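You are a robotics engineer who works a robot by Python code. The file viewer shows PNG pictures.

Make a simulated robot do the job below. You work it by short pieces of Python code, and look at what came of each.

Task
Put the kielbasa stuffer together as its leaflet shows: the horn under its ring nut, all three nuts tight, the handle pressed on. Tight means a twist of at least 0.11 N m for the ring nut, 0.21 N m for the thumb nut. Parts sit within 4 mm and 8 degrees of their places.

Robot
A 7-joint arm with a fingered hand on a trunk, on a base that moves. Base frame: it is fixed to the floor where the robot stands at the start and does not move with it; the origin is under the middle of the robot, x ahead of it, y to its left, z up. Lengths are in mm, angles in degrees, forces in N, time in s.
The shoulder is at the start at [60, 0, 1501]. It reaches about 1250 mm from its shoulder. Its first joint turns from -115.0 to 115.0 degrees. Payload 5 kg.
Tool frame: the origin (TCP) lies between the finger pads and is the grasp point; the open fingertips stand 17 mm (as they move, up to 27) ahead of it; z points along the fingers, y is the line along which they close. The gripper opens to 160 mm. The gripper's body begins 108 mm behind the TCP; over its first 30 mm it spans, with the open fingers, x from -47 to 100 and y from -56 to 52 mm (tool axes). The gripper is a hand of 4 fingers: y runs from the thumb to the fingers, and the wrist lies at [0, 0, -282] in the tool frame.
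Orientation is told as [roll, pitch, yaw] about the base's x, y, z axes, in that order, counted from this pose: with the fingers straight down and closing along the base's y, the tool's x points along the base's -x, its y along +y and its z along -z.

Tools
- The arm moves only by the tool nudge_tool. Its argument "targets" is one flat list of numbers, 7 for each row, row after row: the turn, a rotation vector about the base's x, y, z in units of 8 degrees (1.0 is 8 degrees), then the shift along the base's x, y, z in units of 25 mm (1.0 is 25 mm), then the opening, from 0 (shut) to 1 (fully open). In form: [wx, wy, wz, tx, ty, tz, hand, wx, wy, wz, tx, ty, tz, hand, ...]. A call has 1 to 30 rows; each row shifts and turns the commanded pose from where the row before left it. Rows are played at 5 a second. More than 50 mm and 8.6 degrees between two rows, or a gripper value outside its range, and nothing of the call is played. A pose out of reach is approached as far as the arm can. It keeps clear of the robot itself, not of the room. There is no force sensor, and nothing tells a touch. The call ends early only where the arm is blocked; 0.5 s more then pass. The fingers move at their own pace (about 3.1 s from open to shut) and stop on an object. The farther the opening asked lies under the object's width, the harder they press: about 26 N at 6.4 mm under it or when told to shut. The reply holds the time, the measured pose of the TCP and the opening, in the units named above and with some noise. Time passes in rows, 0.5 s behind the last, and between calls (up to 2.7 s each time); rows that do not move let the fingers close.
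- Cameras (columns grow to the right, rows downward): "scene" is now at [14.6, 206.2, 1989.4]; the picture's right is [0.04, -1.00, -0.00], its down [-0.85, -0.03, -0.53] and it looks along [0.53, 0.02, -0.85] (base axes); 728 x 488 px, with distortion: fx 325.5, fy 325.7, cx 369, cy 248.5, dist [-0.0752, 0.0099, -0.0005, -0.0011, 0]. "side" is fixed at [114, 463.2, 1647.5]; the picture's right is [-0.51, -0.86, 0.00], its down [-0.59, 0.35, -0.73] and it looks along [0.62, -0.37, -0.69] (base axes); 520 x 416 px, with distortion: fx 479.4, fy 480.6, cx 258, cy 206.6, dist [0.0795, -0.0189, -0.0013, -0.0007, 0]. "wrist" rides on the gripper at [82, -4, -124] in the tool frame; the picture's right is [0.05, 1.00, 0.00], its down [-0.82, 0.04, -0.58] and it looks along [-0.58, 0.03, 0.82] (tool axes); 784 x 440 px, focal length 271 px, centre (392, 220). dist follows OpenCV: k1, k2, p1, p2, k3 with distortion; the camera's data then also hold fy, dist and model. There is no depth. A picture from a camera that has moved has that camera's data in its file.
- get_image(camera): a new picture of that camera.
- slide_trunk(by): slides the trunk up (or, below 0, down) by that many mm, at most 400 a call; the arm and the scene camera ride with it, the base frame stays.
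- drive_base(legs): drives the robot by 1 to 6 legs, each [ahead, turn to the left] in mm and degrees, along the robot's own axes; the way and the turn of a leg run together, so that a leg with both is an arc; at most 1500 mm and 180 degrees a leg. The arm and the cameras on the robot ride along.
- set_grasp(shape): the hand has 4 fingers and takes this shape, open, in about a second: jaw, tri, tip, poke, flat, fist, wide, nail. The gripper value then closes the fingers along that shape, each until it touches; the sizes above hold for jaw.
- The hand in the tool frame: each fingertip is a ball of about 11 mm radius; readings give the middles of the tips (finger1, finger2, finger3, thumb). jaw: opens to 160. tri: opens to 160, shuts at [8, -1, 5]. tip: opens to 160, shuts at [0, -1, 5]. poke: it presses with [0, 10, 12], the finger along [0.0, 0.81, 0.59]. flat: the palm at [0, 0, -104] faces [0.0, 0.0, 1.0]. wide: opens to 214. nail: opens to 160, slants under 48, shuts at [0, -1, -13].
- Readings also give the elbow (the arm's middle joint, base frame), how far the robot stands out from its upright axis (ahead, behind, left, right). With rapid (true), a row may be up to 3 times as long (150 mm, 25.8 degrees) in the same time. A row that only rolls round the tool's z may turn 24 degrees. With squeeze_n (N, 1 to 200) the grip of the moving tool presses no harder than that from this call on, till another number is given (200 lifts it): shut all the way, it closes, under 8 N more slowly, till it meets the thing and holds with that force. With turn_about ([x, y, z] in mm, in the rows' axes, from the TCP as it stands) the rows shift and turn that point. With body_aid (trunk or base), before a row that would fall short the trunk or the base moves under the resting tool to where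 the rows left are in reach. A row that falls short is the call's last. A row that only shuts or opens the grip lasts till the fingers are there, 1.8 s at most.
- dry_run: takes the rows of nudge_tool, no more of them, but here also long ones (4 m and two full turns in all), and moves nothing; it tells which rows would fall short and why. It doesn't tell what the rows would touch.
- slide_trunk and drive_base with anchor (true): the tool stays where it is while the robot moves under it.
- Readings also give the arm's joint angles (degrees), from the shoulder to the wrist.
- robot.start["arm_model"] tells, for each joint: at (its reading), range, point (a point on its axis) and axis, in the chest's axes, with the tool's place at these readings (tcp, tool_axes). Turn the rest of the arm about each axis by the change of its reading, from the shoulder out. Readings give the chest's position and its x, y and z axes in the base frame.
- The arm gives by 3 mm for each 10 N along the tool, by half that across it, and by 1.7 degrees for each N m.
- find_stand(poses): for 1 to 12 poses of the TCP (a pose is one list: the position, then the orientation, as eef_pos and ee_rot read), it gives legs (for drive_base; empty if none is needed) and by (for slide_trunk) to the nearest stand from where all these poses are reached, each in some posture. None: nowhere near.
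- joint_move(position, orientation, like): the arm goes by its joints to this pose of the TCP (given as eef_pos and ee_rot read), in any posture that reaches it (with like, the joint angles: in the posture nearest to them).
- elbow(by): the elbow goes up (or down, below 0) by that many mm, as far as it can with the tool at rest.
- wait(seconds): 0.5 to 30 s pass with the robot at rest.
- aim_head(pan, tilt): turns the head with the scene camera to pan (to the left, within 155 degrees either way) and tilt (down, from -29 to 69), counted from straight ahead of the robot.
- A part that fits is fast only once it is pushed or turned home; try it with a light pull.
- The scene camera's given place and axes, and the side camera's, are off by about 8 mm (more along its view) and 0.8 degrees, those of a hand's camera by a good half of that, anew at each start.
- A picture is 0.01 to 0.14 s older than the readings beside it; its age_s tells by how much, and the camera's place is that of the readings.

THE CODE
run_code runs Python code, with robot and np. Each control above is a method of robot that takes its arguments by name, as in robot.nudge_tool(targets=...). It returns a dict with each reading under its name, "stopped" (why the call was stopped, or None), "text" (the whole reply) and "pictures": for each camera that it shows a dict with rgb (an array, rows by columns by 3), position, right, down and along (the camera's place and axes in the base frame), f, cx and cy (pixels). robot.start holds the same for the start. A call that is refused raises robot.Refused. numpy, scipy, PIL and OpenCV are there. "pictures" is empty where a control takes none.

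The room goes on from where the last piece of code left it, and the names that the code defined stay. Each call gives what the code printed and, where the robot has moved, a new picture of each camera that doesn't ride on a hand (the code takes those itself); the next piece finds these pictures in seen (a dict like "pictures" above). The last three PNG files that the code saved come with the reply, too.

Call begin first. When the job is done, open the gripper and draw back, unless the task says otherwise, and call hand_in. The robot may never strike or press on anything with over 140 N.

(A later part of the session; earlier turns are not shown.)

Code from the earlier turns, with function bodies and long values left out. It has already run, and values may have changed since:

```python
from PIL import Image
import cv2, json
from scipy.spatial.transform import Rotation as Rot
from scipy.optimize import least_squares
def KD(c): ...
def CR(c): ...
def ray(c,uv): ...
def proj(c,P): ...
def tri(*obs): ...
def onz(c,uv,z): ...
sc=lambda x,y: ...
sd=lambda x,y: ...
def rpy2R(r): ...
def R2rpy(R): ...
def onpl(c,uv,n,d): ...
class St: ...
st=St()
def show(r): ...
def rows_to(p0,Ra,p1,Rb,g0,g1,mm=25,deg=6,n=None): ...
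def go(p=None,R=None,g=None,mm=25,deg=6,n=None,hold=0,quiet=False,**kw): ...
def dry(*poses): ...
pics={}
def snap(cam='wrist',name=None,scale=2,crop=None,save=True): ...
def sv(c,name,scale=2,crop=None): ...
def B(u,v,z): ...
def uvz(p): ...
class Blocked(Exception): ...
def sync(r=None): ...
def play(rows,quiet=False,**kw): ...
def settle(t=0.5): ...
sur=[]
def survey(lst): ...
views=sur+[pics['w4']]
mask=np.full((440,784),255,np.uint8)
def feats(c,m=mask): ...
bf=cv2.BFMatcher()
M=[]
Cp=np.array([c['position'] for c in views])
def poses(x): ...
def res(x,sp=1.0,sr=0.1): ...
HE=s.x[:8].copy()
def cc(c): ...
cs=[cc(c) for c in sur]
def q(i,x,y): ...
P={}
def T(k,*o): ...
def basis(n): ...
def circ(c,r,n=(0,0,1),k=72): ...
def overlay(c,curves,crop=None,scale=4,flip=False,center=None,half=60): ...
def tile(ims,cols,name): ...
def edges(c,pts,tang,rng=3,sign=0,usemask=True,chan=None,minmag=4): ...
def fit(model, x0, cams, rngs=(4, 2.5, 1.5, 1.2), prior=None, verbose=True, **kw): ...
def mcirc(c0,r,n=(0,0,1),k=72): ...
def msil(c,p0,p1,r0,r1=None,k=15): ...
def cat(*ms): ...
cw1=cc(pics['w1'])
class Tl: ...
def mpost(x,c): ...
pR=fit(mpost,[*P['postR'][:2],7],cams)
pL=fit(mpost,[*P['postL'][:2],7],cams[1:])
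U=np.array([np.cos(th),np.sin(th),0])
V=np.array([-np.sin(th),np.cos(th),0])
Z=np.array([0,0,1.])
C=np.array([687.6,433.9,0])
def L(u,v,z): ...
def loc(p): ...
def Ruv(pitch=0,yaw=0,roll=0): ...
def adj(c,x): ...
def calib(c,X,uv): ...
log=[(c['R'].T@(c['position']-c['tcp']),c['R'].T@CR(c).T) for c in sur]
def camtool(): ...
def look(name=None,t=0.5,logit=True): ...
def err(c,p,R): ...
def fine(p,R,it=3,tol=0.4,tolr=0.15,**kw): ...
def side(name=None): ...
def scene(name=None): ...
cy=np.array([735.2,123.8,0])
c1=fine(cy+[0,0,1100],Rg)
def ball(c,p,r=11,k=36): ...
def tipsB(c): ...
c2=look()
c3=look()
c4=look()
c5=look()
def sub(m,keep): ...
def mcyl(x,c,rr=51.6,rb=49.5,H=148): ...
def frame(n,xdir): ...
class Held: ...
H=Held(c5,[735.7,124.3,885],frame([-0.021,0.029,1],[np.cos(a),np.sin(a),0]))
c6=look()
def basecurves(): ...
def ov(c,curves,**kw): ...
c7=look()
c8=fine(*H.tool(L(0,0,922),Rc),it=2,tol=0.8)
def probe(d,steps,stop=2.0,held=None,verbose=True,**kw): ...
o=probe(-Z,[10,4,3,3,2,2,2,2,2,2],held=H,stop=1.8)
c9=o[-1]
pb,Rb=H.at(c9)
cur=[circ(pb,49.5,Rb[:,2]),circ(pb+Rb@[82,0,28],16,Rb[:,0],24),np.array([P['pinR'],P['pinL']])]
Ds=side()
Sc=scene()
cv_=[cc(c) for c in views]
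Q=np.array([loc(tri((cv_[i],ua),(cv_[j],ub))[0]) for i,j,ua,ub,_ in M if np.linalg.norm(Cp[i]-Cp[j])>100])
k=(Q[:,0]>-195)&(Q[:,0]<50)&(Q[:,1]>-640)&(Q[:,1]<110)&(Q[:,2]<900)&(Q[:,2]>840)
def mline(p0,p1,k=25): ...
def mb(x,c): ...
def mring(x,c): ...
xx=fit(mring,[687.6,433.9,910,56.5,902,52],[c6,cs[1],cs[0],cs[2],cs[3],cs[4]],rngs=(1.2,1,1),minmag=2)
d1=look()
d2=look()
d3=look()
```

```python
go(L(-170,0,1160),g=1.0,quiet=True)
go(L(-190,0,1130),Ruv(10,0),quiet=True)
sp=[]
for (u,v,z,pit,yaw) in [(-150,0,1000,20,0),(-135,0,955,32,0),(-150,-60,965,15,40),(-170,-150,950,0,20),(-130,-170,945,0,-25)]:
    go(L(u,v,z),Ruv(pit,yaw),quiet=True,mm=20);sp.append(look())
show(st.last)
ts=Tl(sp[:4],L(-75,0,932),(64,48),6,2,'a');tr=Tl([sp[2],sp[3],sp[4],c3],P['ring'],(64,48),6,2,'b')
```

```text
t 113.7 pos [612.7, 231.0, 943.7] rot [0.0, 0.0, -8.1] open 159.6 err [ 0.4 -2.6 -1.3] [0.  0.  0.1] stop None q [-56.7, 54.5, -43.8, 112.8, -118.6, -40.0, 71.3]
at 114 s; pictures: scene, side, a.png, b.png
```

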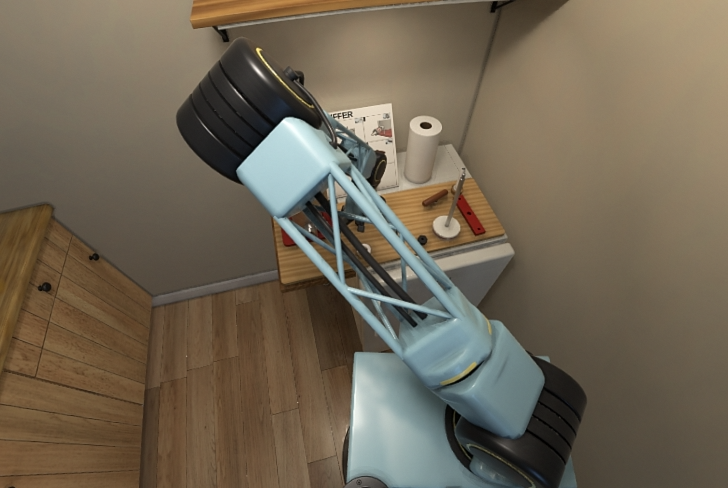

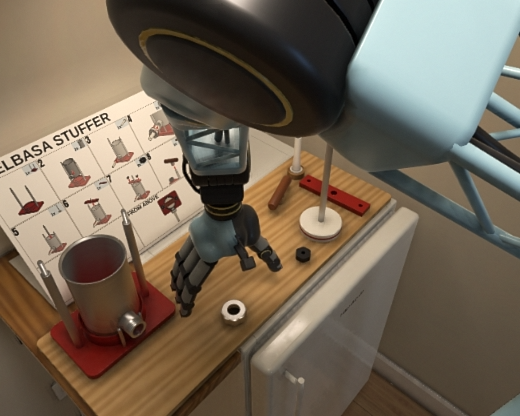

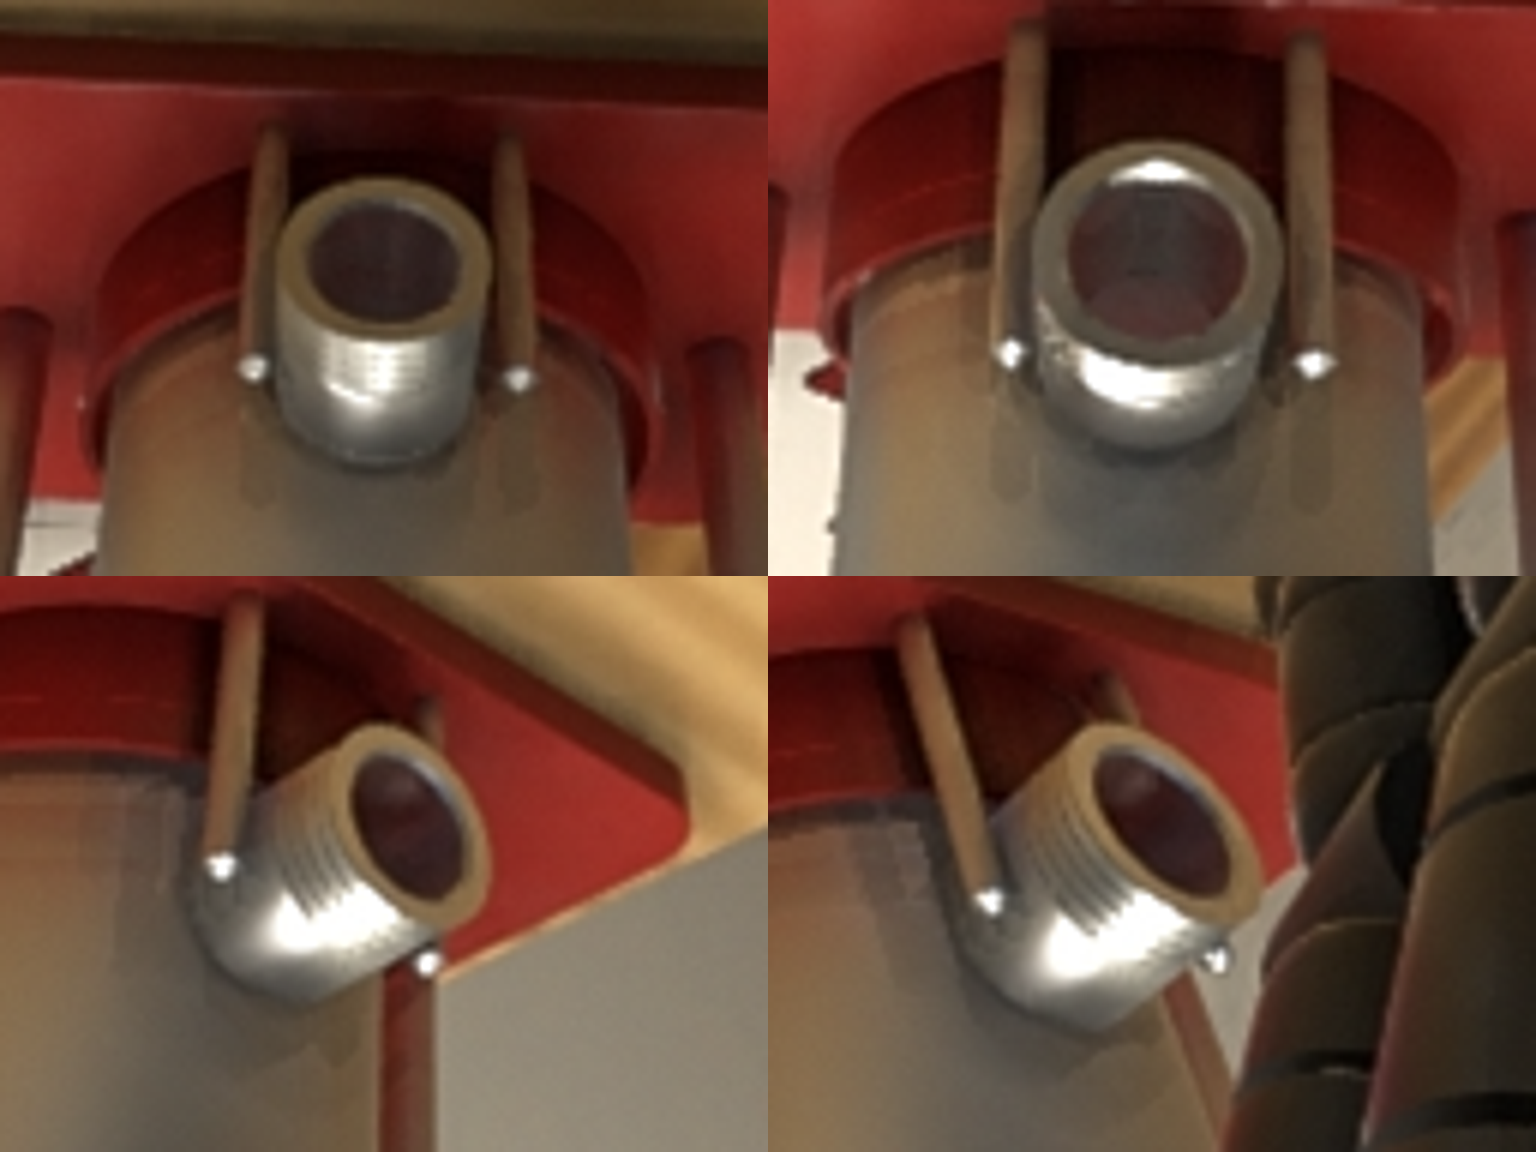

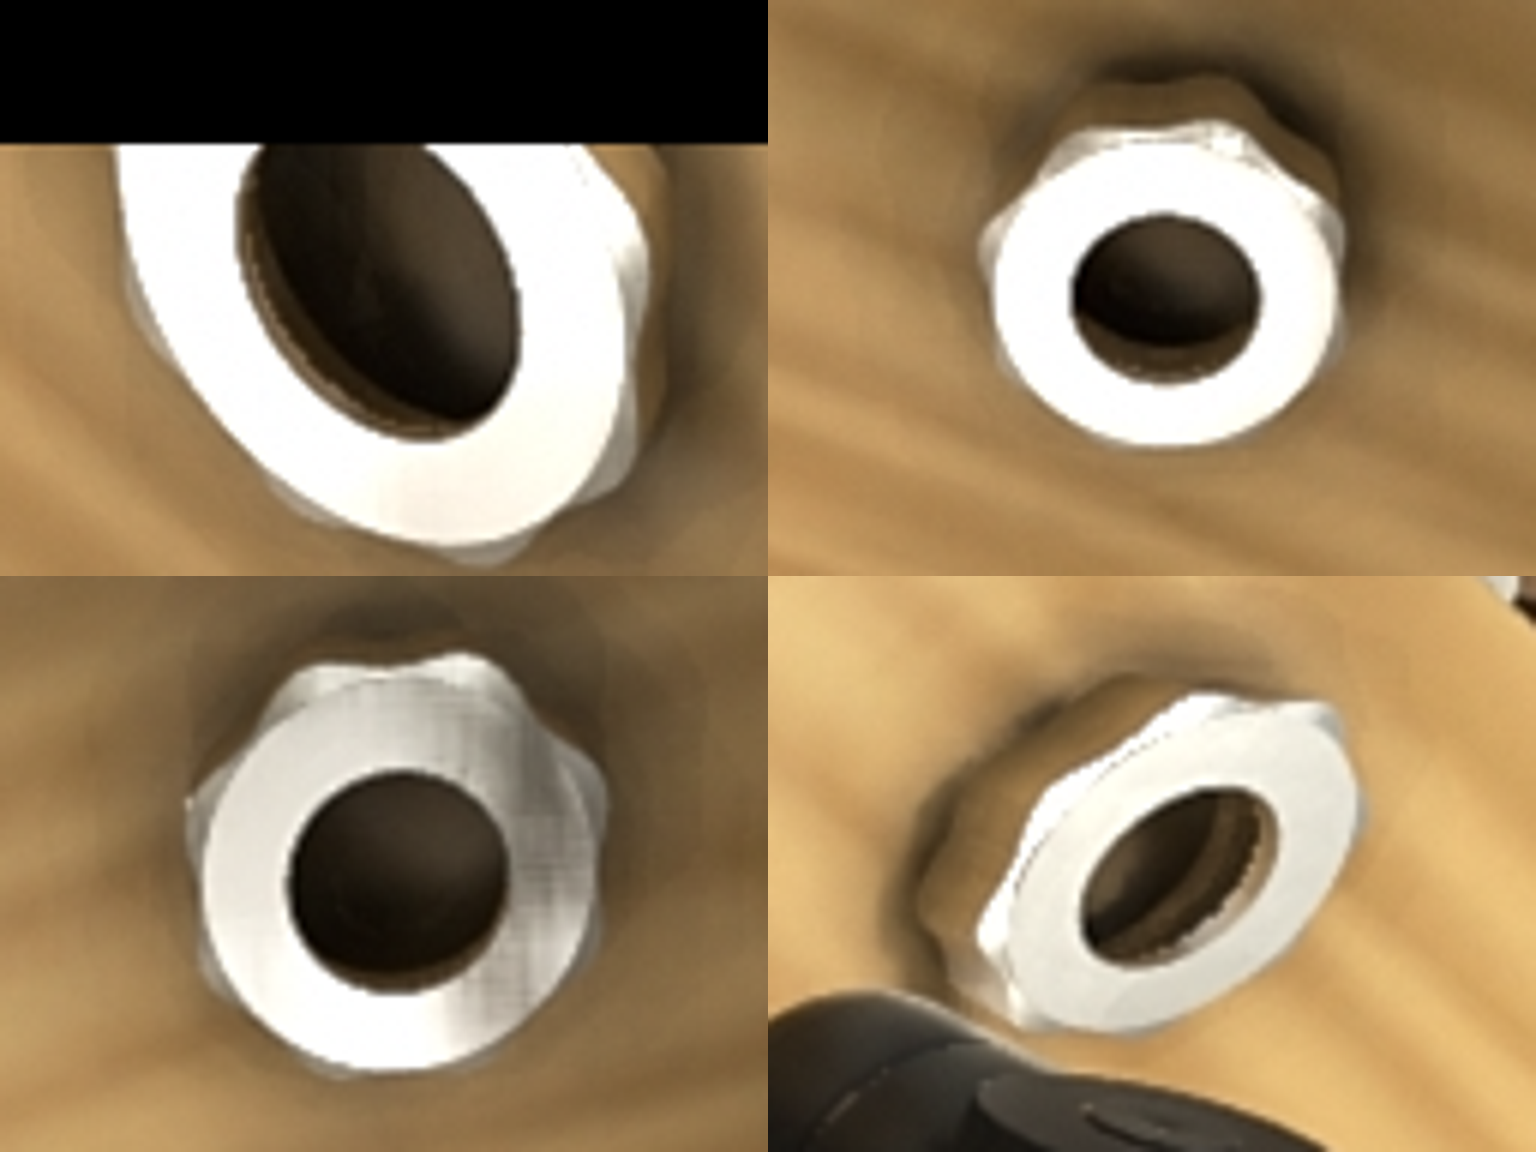

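```python
p=ts.tri((384,260),(1157,250),(410,828),(1161,824),name='sp');print(loc(p))
def msp(x,c):
    n=U+V*x[5]/100+Z*x[6]/100;n/=np.linalg.norm(n);return cat(mcirc(L(*x[:3]),x[3],n,48),mcirc(L(*x[:3]),x[4],n,48))
xs=fit(msp,[*loc(p),11,15.5,0,0],sp[:4],rngs=(2,1.5,1),prior=[9,9,9,9,9,3,.5],usemask=False)
Tl(sp[:4],L(-75,0,932),(64,48),6,2,'a',[lambda c:msp(xs,c)[0]])
p=tr.tri((1166,298),(399,883),(1179,877),name='ring')
xn=fit(lambda x,c:mcirc(x[:3],x[3]),[*p,11.5],[sp[2],sp[3],sp[4],c3,c2,c1],rngs=(2,1.5,1),usemask=False);print(loc(xn[:3]))
t=np.linspace(0,2*np.pi,96,endpoint=False)
def lobes(c0,ph,z,r=24,a=1.2): return np.c_[c0[0]+(r+a*np.cos(8*(t-ph)))*np.cos(t),c0[1]+(r+a*np.cos(8*(t-ph)))*np.sin(t),0*t+z]
Tl([sp[2],sp[3],sp[4],c3],P['ring'],(64,48),6,2,'b',[circ(xn[:3],xn[3]),circ(xn[:3]-[0,0,2],24),circ([*xn[:2],867],24)])
am=robot.start['arm_model'];Ap=np.array(am['point']);Aa=np.array(am['axis']);Aa/=np.linalg.norm(Aa,axis=1,keepdims=True);Aq=np.array(am['at']);Arng=np.array(am['range'])
def FK(q,chest=None):
    r=st.last;ch=np.array(r['chest position']) if chest is None else np.array(chest,float);Rc_=np.array(r['chest axes']).T
    R=np.eye(3);t=np.zeros(3);js=[]
    for i in range(7):
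        js.append(R@Ap[i]+t);Ri=Rot.from_rotvec(Aa[i]*(q[i]-Aq[i]),degrees=True).as_matrix()
        t=t+R@(Ap[i]-Ri@Ap[i]);R=R@Ri
    return ch+Rc_@(R@np.array(am['tcp'])+t),Rc_@R@np.array(am['tool_axes']).T,ch+np.array(js)@Rc_.T
def IK(p,R,q0,chest=None,w=0.02,q3=None):
    def f(q):
        a,b,_=FK(q,chest);return np.r_[a-p,Rot.from_matrix(b@R.T).as_rotvec(degrees=True)*5,(q-q0)*w,0 if q3 is None else (q[2]-q3)*0.5]
    s=least_squares(f,np.clip(q0,Arng[:,0]+1,Arng[:,1]-1),bounds=(Arng[:,0],Arng[:,1]));return s.x,np.linalg.norm(s.fun[:6])
a,b,js=FK(st.last['joint angles']);print(a,R2rpy(b),js,st.last['elbow'])
```

```text
sp [611.8 410.1 927.7] [704.3 215.8 927.7] [1.0, 0.6, 0.6, 0.1]
[-79.4  -0.9 927.7]
fit [-79.38  -0.49 927.32  11.52  16.23   0.05   0.15] n 320 med 0.41
ring [588.4 238.8 885.5] [632.3  58.5 885.5] [0.7, 0.8, 0.2]
fit [587.45 237.91 886.98  12.  ] n 307 med 0.28
[-152.5 -158.7  887. ]
[613.2 233.  944.9] [ 0.   0.1 -8.3] [[  60.3    2.  1202.3]
 [  60.3    2.  1302.3]
 [ 127.2  103.9 1389.2]
 [ 318.4  340.4 1566.7]
 [ 434.1  324.1 1466.9]
 [ 613.4  232.9 1226.6]
 [ 613.4  232.9 1156.6]] [318.1, 338.0, 1568.9]
at 114 s; pictures: a.png, b.png
```

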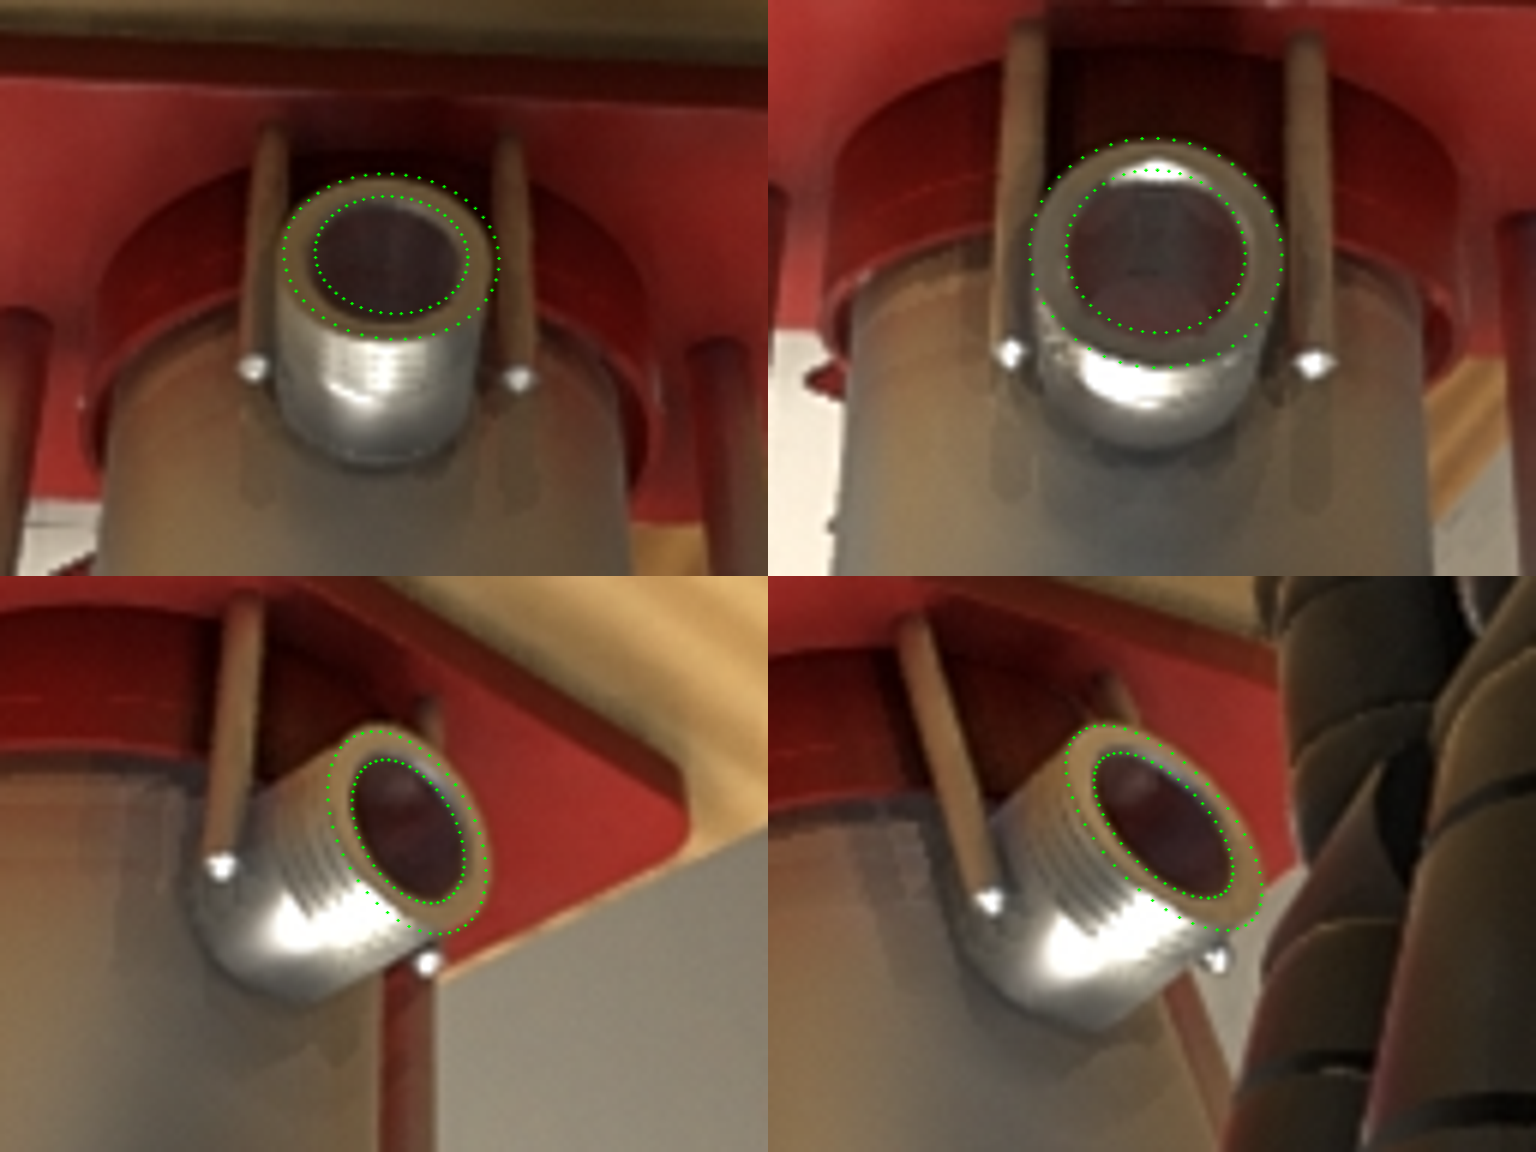

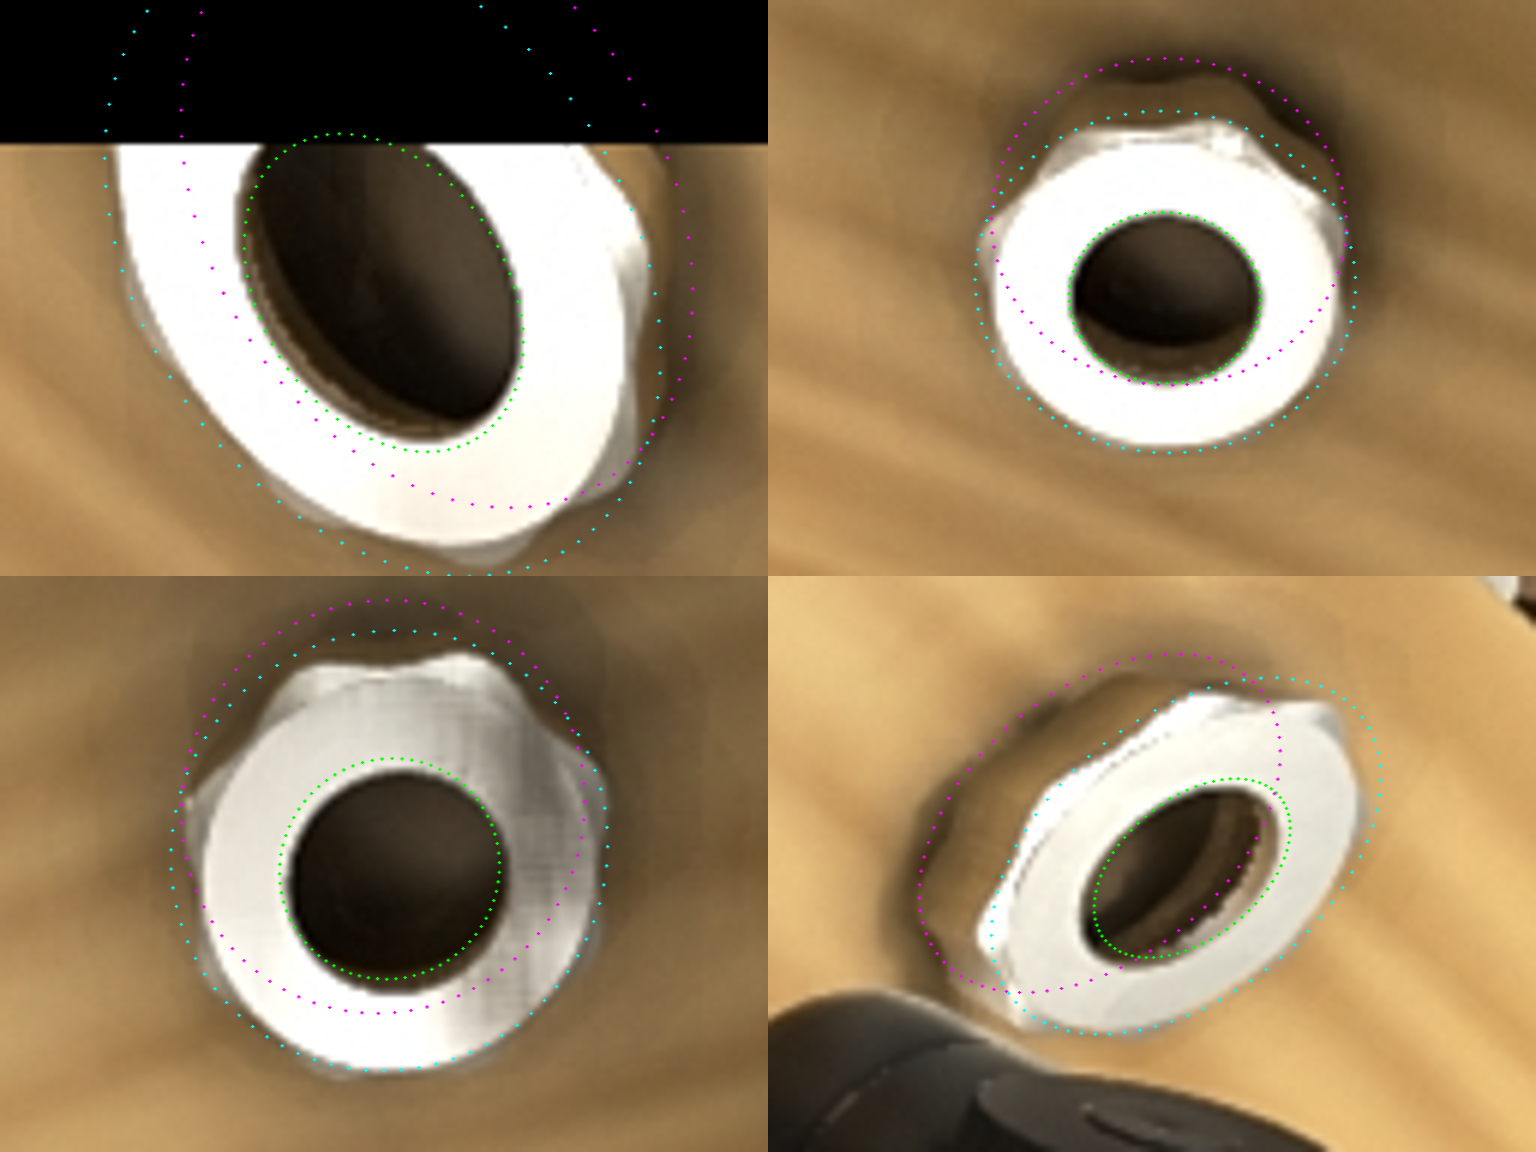

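```python
allv=[c for c in sur]+[pics['w4']]+[c['raw'] for c in [c1,c2,c3,c6,c7,d2,d3]+sp]
def handmask(c):
    g=cv2.cvtColor(c['rgb'],cv2.COLOR_RGB2GRAY);return mask
FF={}
def getF(c):
    k=id(c['rgb'])
    if k not in FF: FF[k]=feats(c)
    return FF[k]
def matchall(vs,thr=2.0):
    out=[];cv=[cc(c) for c in vs]
    for i in range(len(vs)):
        for j in range(i+1,len(vs)):
            Fi,Fj=getF(vs[i]),getF(vs[j]);ms=bf.knnMatch(Fi[1],Fj[1],k=2);tmp=[]
            for a,b in ms:
                if a.distance<0.7*b.distance:
                    ua,ub=Fi[0][a.queryIdx],Fj[0][a.trainIdx]
                    if np.linalg.norm(ua-ub)<3: continue
                    Pp,e=tri((cv[i],ua),(cv[j],ub));dist=np.linalg.norm(Pp-cv[i]['position']);l=loc(Pp)
                    if l[0]<70 and l[2]>890: continue   # shiny parts
                    if e[0]/dist*271<thr and 100<dist<2500 and (Pp-cv[i]['position'])@cv[i]['along']>0: tmp.append((i,j,ua,ub,Pp))
            if len(tmp)>=8: out+=[tmp[k] for k in np.random.permutation(len(tmp))[:120]]
    return out
M=matchall(allv);views=allv;nv=len(views)
I=np.array([m[0] for m in M]);J=np.array([m[1] for m in M]);UA=np.array([m[2] for m in M]);UB=np.array([m[3] for m in M])
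Cp=np.array([c['position'] for c in views]);Cr=np.array([CR(c).T for c in views])
print(len(M),np.bincount(np.r_[I,J]))
x0=np.zeros(8+6*nv);x0[:8]=HE
s=least_squares(lambda x:res(x,0.6,0.07),x0,x_scale='jac')
with np.printoptions(precision=2):
    print(s.x[:8],s.cost,np.median(np.abs(s.fun[:len(M)]))*0.6);print(s.x[8:].reshape(nv,6))
    cov=np.linalg.inv(s.jac.T@s.jac);print(np.sqrt(np.diag(cov))[:8]);print(len(log),camtool()[0],np.std([l[0] for l in log],0))
```

```text
8084 [1319 1068 1137 1162 1025 1203  543  213 1266 1160  952  716  427  531  653  739  630  273  355  415  381]
[ 0.3  -0.43  0.07 -7.07 -1.73  2.06  0.47 -0.  ] 609.7462180744261 0.10069437379708218
[[-0.01 -0.06  0.04  0.14 -0.64  0.79]
 [ 0.04  0.02  0.02 -0.31  0.92 -0.12]
 [ 0.01  0.05 -0.   -0.52  0.2  -0.04]
 [-0.01  0.02  0.05  0.21  0.27 -0.23]
 [-0.01 -0.01  0.03 -0.34  0.41 -0.19]
 [-0.01 -0.01  0.02  0.    0.22 -0.56]
 [-0.07  0.01  0.01 -0.2  -0.41 -0.23]
 [ 0.01  0.04 -0.06 -0.17 -0.06 -0.09]
 [ 0.04  0.03 -0.03 -0.21 -0.15 -0.28]
 [ 0.03 -0.06  0.01  0.79  0.   -0.12]
 [ 0.01 -0.01 -0.03  0.66  0.17  0.13]
 [ 0.    0.03  0.01 -0.61 -0.32 -0.13]
 [-0.04  0.01 -0.01  0.05 -0.36 -0.39]
 [ 0.   -0.07 -0.06  0.32  0.02  0.04]
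 [-0.02  0.08 -0.04 -1.04 -0.27 -0.28]
 [-0.05 -0.01  0.02  1.   -0.21  0.18]
 [ 0.06  0.05  0.02 -0.25  0.03 -0.02]
 [ 0.01 -0.01 -0.05  0.23 -0.6   0.24]
 [ 0.04 -0.05  0.03  0.28  0.95  0.47]
 [-0.01 -0.05  0.03  0.07  0.11  0.81]
 [-0.02 -0.    0.03 -0.12 -0.27  0.01]]
[0.04 0.05 0.05 0.33 0.69 0.8  0.29 0.  ]
36 [  81.6    -3.71 -123.17] [0.82 0.96 0.68]
at 114 s; pictures: none, as the robot has not moved
```

```python
HE=s.x[:8].copy();HE[7]=0;CT=np.array([81.7,-3.8,-123.5]);CRm=camtool()[1]
PV={id(v['rgb']):pv for v,pv in zip(views,s.x[8:].reshape(nv,6))}
def recal(c):
    raw=c['raw'];n=cc(raw)
    for k in('position','right','down','along','f'): c[k]=n[k]
    if id(raw['rgb']) in PV:
        pv=PV[id(raw['rgb'])];Rr=Rot.from_rotvec(pv[:3],degrees=True).as_matrix();c['position']=c['position']+pv[3:]
        for k in('right','down','along'): c[k]=Rr@c[k]
for c in cs+[cw1,c1,c2,c3,c4,c5,c6,c7,c8,c9,d1,d2,d3]+sp: recal(c)
xs=fit(msp,xs,sp[:4],rngs=(2,1.5,1),prior=[9,9,9,9,9,3,.5],usemask=False)
xn=fit(lambda x,c:mcirc(x[:3],x[3]),xn,[sp[2],sp[3],sp[4],c3,c2,c1],rngs=(2,1.5,1),usemask=False);print(loc(xn[:3]))
cams=[cs[i] for i in (0,1,2,3,4)]
pR=fit(mpost,pR,cams+[c6,c7],rngs=(2,1.5,1));pL=fit(mpost,pL,cams[1:],rngs=(2,1.5,1));print(loc(pR),loc(pL))
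xrim=fit(lambda x,c:mcirc(L(*x[:3]),x[3]),[0,0,1053,52],[d1,d2,d3],rngs=(2,1.5,1))
th_=Tl([c1,c2,cs[6],cs[7],cs[0],cs[2]],L(25,-562,930),(85,64),3,3,'a')
for nm,c,uv in [('wall',cs[6],(328,287)),]: pass
Image.fromarray(ov(cs[6],[np.array([L(u,v,z) for u in(-200,70,330) for z in np.arange(860,1400,20)]) for v in(-660,-700,-740)],scale=2)).save('b.png')
```

```text
fit [-80.02  -2.46 927.38  11.48  16.2    1.86  -1.09] n 377 med 0.27
fit [588.43 237.29 885.12  12.19] n 415 med 0.16
[-151.8 -159.6  885.1]
fit [709.14 364.8    6.93] n 196 med 0.18
fit [667.14 502.33   6.71] n 108 med 0.14
[  0.7 -72.4   6.9] [ 0.2 71.4  6.7]
fit [   1.07   -2.9  1056.35   49.79] n 154 med 0.25
at 114 s; pictures: a.png, b.png
```

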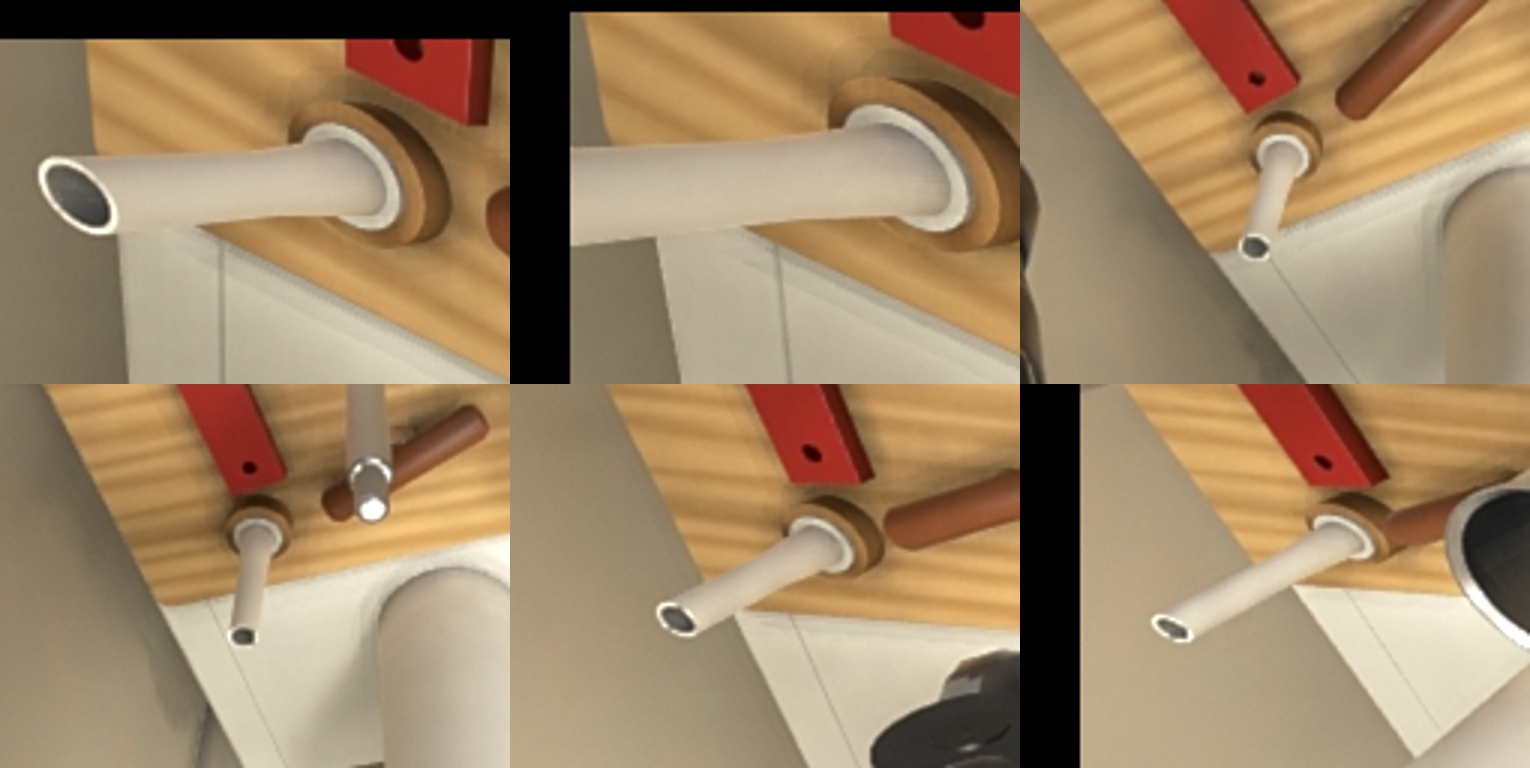

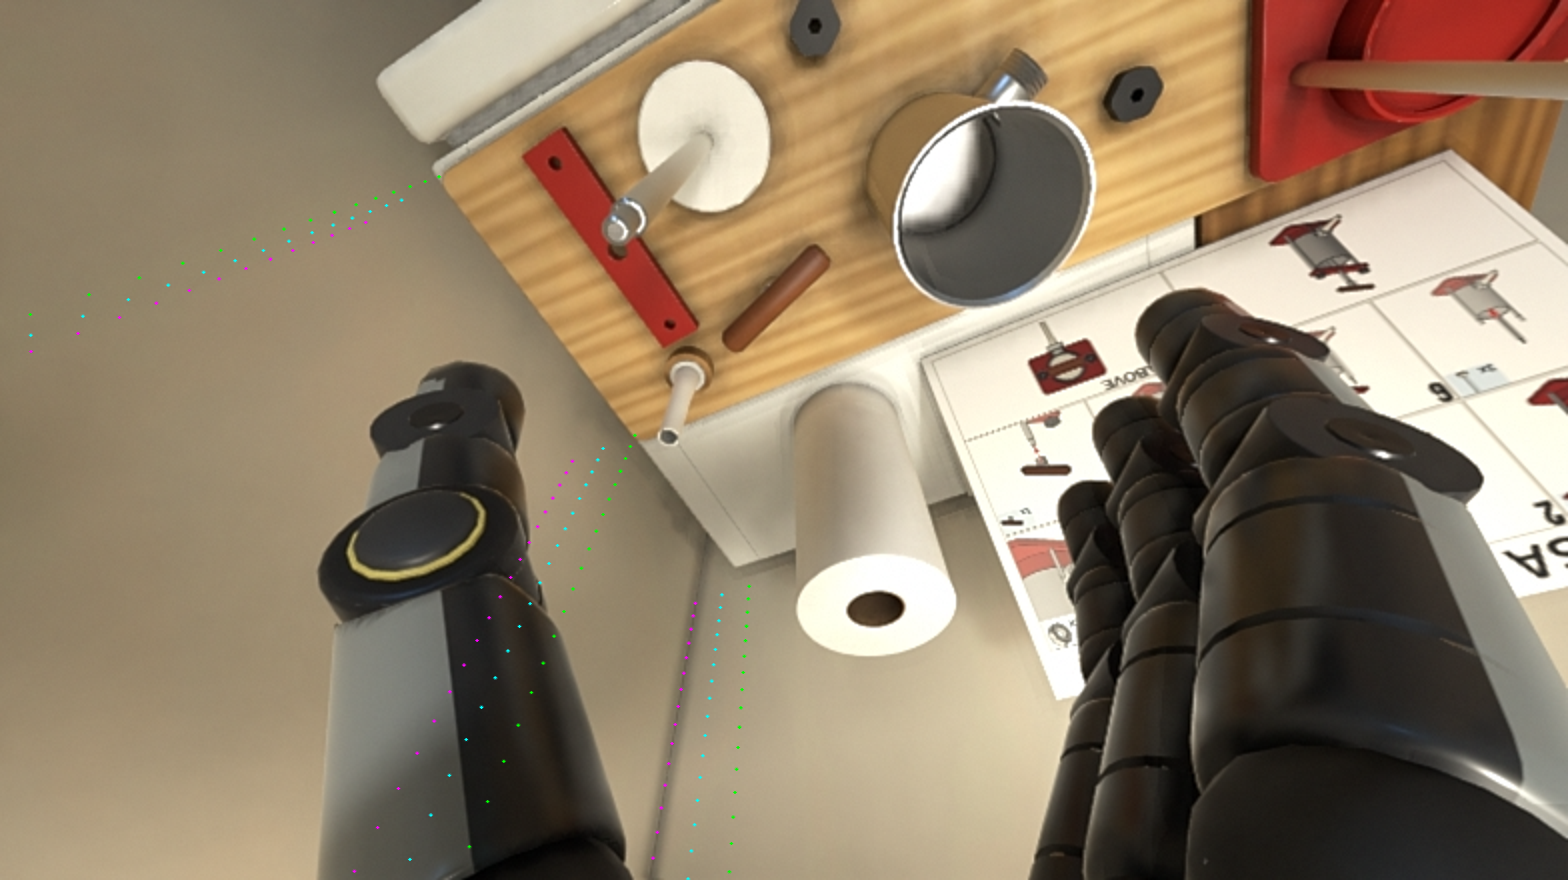

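```python
go(L(-270,-170,1120),Ruv(0,0),quiet=True);show(st.last)
r=robot.set_grasp(shape='tip');st.last=r;st.g=1.0;print(r['fingertips'],r['opening'])
go(g=0.3,hold=2,quiet=True);settle();print(st.last['fingertips'],st.last['opening'])
c=look();sv(c,'a',1.5)
hp=th_.tri((78,195),(1254,246),(243,636),(677,619),(1173,627));print(loc(hp))
hc=[c1,c2,cs[6],cs[7],cs[0],cs[2]]
def mh(x,c): return cat(mcirc([x[0],x[1],x[2]],x[3],k=24),msil(c,[x[0],x[1],x[2]-3],[x[4],x[5],915],x[3],x[6]))
xh=fit(mh,[*hp,7.5,*hp[:2],9],hc,rngs=(2,1.5,1));print(loc(xh[:3]),loc([*xh[4:6],915]))
Tl(hc,L(25,-562,930),(85,64),3,3,'b',[lambda c:mh(xh,c)[0],circ([*xh[4:6],886],14,k=30)])
for nm,p,R,q0 in [('mid',L(-250,-250,1150),Ruv(45,0,180),[10,20,0,130,0,-40,90]),('pick',L(25,-562,945),Ruv(45,0,180),[20,40,0,100,0,-30,90]),('pre',L(-100,-562,1200),Ruv(45,0,180),[20,40,0,100,0,-30,90]),('ins',L(-130,0,927),Ruv(45,0,0),[-30,30,0,120,0,-40,-90]),('ins0',L(-260,0,927),Ruv(45,0,0),[-30,30,0,120,0,-40,-90])]:
    q_,e=IK(p,R,np.array(q0,float),q3=0);print(nm,q_,round(e,2),loc(FK(q_)[2][3]))
```

```text
t 116.0 pos [479.5, 189.2, 1118.0] rot [0.2, 0.0, 16.7] open 159.6 err [ 1.2 -3.9 -2. ] [ 0.2  0.1 -0.1] stop None q [-74.8, 27.5, -59.1, 132.0, -141.1, -39.6, 60.3]
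[[30.5, 122.1, -13.2], [-0.2, 89.6, 6.1], [-29.5, 121.1, -11.8], [-0.2, -93.0, 3.6]] 159.6
[[30.2, 124.3, -14.6], [0.3, 34.2, 5.4], [-30.6, 125.3, -15.9], [0.3, -37.2, 4.2]] 46.9
 [ 873.6 -100.1  981.5] [ 807.4 -348.3  981.5] [0.6, 0.4, 0.4, 0.1, 0.5]
[  23.7 -564.9  981.5]
fit [ 874.14 -100.02  981.59    6.39  873.65  -99.99    9.35] n 251 med 0.23
[  24.3 -565.   981.6] [  23.8 -564.9  915. ]
mid [-12.9   9.2   0.1 147.  -12.7 -13.6  99.2] 58.41 [-603.2 -240.5 1788.4]
pick [ 14.1  54.6   0.1 103.7 -50.2 -28.2 113.6] 0.02 [-354.9 -454.2 1556.5]
pre [ 20.9  22.7  -0.  121.2 -85.2 -25.8 146. ] 0.04 [-541.3 -374.5 1746.3]
ins [-47.2  50.5   0.  129.1  30.6 -44.6 -90.3] 0.01 [-369.3  -23.5 1586.7]
ins0 [-57.9  50.7   0.  142.2  34.5 -55.2 -79.7] 0.01 [-413.4   39.7 1585.1]
at 121 s; pictures: scene, side, a.png, b.png
```

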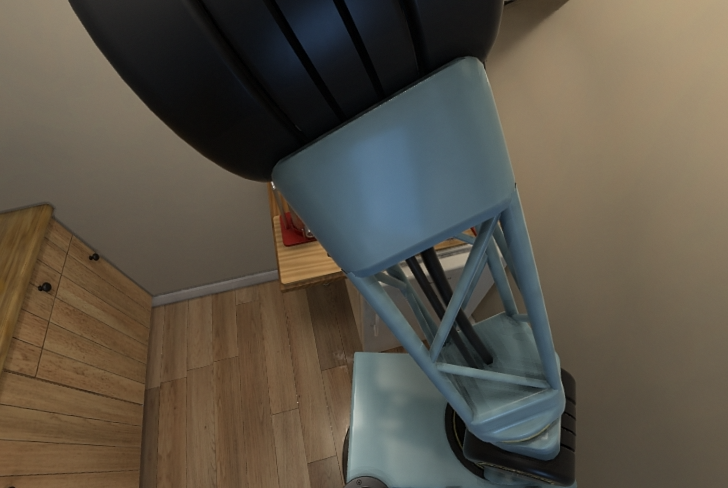

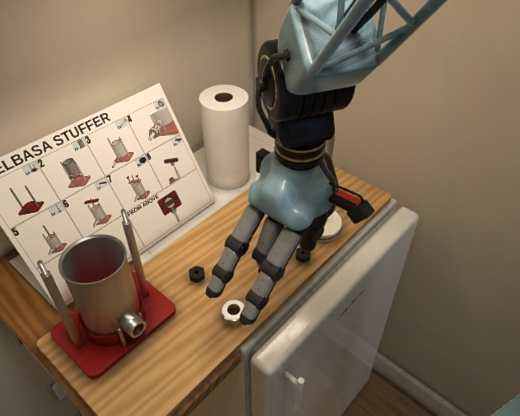

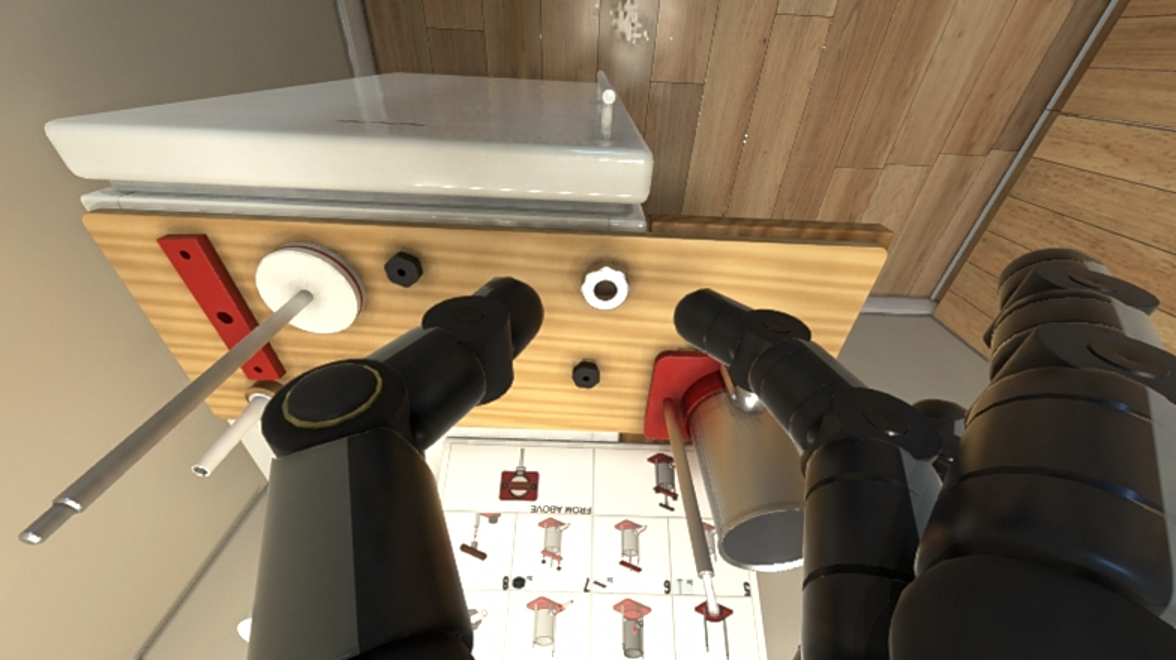

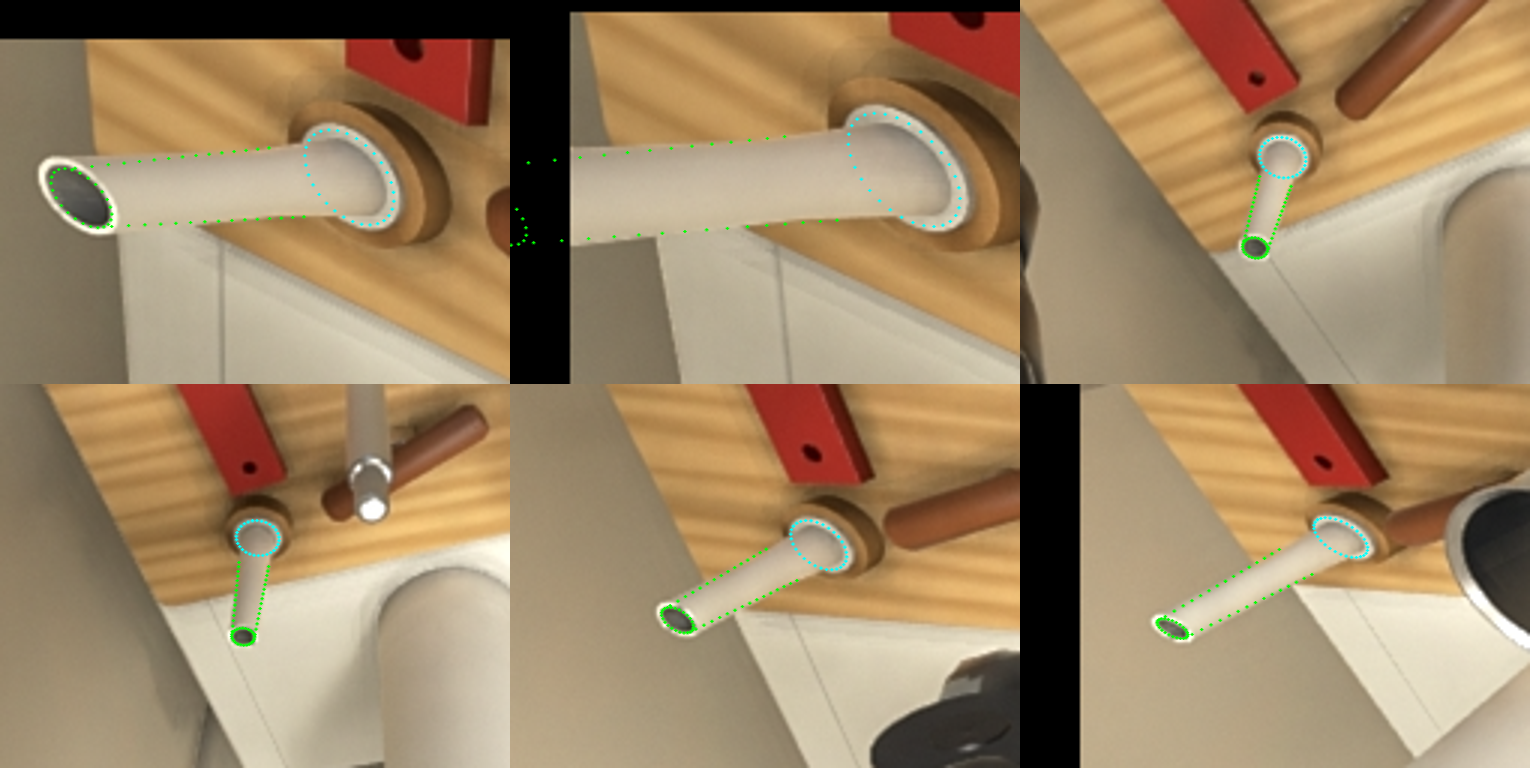

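```python
def seg(a,b,r,n=5): return [(*(np.array(a,float)+(np.array(b,float)-np.array(a,float))*t),r) for t in np.linspace(0,1,n)]
def handsph(shape,op):
    S=[]
    for x in(-25,25):
        for y in(-30,30): S+=seg((x,y,-128),(x,y,-160),27,2)
    S+=seg((50,0,-135),(84,-4,-124),20,3)+seg((0,0,-170),(0,0,-230),45,3)+[(0,0,-282,68)]
    ty=op/2+11;ky=62+0.28*ty
    def fing(x,s,ty,tz,ky): return seg((x,s*45,-110),(x,s*ky,-48),17,4)+seg((x,s*ky,-48),(x,s*ty,tz),13,5)[:-1]+[(x,s*ty,tz,11)]
    S+=fing(0,-1,ty+2,4,ky)+fing(0,1,ty,6,ky)
    for x in(-30,30):
        if shape=='jaw' or (shape=='tri' and x>0): S+=fing(x,1,ty,6,ky)
        else: S+=fing(x,1,125,-15,100)
    return np.array(S)
OB={'rod':((-133,-455,868),(-133,-455,1133),7),'pdisc':((-133,-455,870),(-133,-455,888),46),'towel':((161,-456,860),(161,-456,1082),60),
'postL':((0,71.5,868),(0,71.5,1109),7),'postR':((0,-72,868),(0,-72,1109),7),'cyl':((0,0,868),(0,0,1054),52),'horn':((24,-565,868),(24,-565,982),10),
'pinL':((-61,20,868),(-61,20,940),3),'pinR':((-61,-22,868),(-61,-22,940),3),'handle':((-12,-460,868),(-12,-460,905),60)}
BX={'board':((-200,-660,800),(330,125,868)),'fridge':((-275,-690,0),(330,-115,858)),'wall':((-2000,-900,0),(500,-735,2500)),'back':((325,-900,0),(500,900,2500)),
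'shelf':((35,-740,1490),(330,130,1532)),'hshelf':((-1200,-740,1895),(330,-540,2300)),'plate':((-72,-92,868),(72,92,882))}
def clear(p,R,shape='tip',op=60,q=None,chest=None,skip=(),extra=None):
    S=handsph(shape,op)
    if extra is not None: S=np.vstack([S,extra])
    X=p+S[:,:3]@R.T;r=S[:,3]
    if q is not None:
        js=FK(q,chest)[2];A=np.array(seg(js[5],js[3],62,8)+seg(js[3],js[1],80,8)+[(*js[3],105)]);X=np.vstack([X,A[:,:3]]);r=np.r_[r,A[:,3]]
    X=np.c_[(X-C)@U,(X-C)@V,X[:,2]];out={}
    for k,(a,b,rr) in OB.items():
        dr=np.hypot(X[:,0]-a[0],X[:,1]-a[1])-rr;dz=np.maximum(X[:,2]-b[2],a[2]-X[:,2])
        out[k]=(np.where((dr<0)&(dz<0),np.maximum(dr,dz),np.hypot(np.maximum(dr,0),np.maximum(dz,0)))-r).min()
    for k,(a,b) in BX.items():
        d=np.maximum(np.array(a)-X,X-np.array(b));out[k]=(np.linalg.norm(np.maximum(d,0),axis=1)+np.minimum(d.max(1),0)-r).min()
    nl=np.array([-0.79,0,0.61]);dl=(X-[95,0,866])@nl;k=(X[:,1]>-380-r)&(X[:,1]<60+r)&(X[:,2]<1130+r)
    out['leaf']=(dl-r)[k].min() if k.any() else 999
    return sorted([(round(float(v)),k) for k,v in out.items() if k not in skip])[:3]
def chk(poses,q0=None,shape='tip',op=60,chest=None,skip=(),extra=None,n=4,q3=None):
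    q_=np.array(st.last['joint angles'] if q0 is None else q0,float)
    for (pa,Ra),(pb,Rb) in zip(poses[:-1],poses[1:]):
        w=Rot.from_matrix(Rb@Ra.T).as_rotvec();worst=None;emax=0
        for t in np.linspace(0,1,n+1):
            p=pa+(pb-pa)*t;R=Rot.from_rotvec(w*t).as_matrix()@Ra;q_,e=IK(p,R,q_,chest,q3=q3);cl=clear(p,R,shape,op,q_,chest,skip,extra);emax=max(e,emax)
            if worst is None or cl[0][0]<worst[0][0]: worst=cl
        print(loc(pb),q_.round(0),'e',round(emax,1),worst)
    return q_
def jchk(qa,qb,shape='tip',op=60,extra=None,skip=()):
    for t in np.linspace(0,1,9):
        q_=np.array(qa)+(np.array(qb)-np.array(qa))*t;p,R,js=FK(q_);print(loc(p),loc(js[3]),clear(p,R,shape,op,q_,skip=skip,extra=extra))
ch=[0,0,1400]
chk([(L(0,-250,1170),Ruv(45,0,180)),(L(24,-565,1150),Ruv(45,0,180)),(L(24,-565,945),Ruv(45,0,180))],[0,30,0,120,0,-30,90],chest=ch,skip=('horn',),q3=0,n=8)
chk([(L(0,-250,1170),Ruv(45,0,180)),(L(-60,-250,1080),Ruv(45,0,180)),(L(-60,-250,1080),Ruv(45,0,90)),(L(-60,-250,1080),Ruv(45,0,0)),(L(-200,-200,1030),Ruv(45,0,0)),(L(-200,0,927),Ruv(45,0,0)),(L(-140,0,927),Ruv(45,0,0))],[0,30,0,120,0,-30,90],chest=ch,q3=0)
```

```text
[  24. -565. 1150.] [ 14.  44.   0. 106. -64. -24. 129.] e 0.0 [(34, 'wall'), (95, 'hshelf'), (98, 'rod')]
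[  24. -565.  945.] [ 14.  65.  -0.  99. -44. -32. 106.] e 0.0 [(28, 'handle'), (34, 'wall'), (43, 'rod')]
[ -60. -250. 1080.] [-15.  43.  -0. 130.  -2. -39.  90.] e 0.0 [(72, 'rod'), (117, 'postR'), (143, 'cyl')]
[ -60. -250. 1080.] [-15.  43.  -0. 130.  -2. -39.   0.] e 0.0 [(72, 'rod'), (117, 'postR'), (143, 'cyl')]
[ -60. -250. 1080.] [-15.  43.  -0. 130.  -2. -39. -90.] e 0.0 [(55, 'postR'), (90, 'cyl'), (113, 'rod')]
[-200. -200. 1030.] [-23.  50.   0. 145.   5. -61. -88.] e 0.0 [(55, 'postR'), (90, 'cyl'), (113, 'rod')]
[-200.    0.  927.] [-52.  63.   0. 130.  30. -56. -81.] e 0.0 [(44, 'board'), (86, 'fridge'), (119, 'plate')]
[-140.   -0.  927.] [-48.  63.  -0. 124.  28. -51. -85.] e 0.0 [(37, 'board'), (86, 'fridge'), (91, 'plate')]
at 121 s; pictures: none, as the robot has not moved
```

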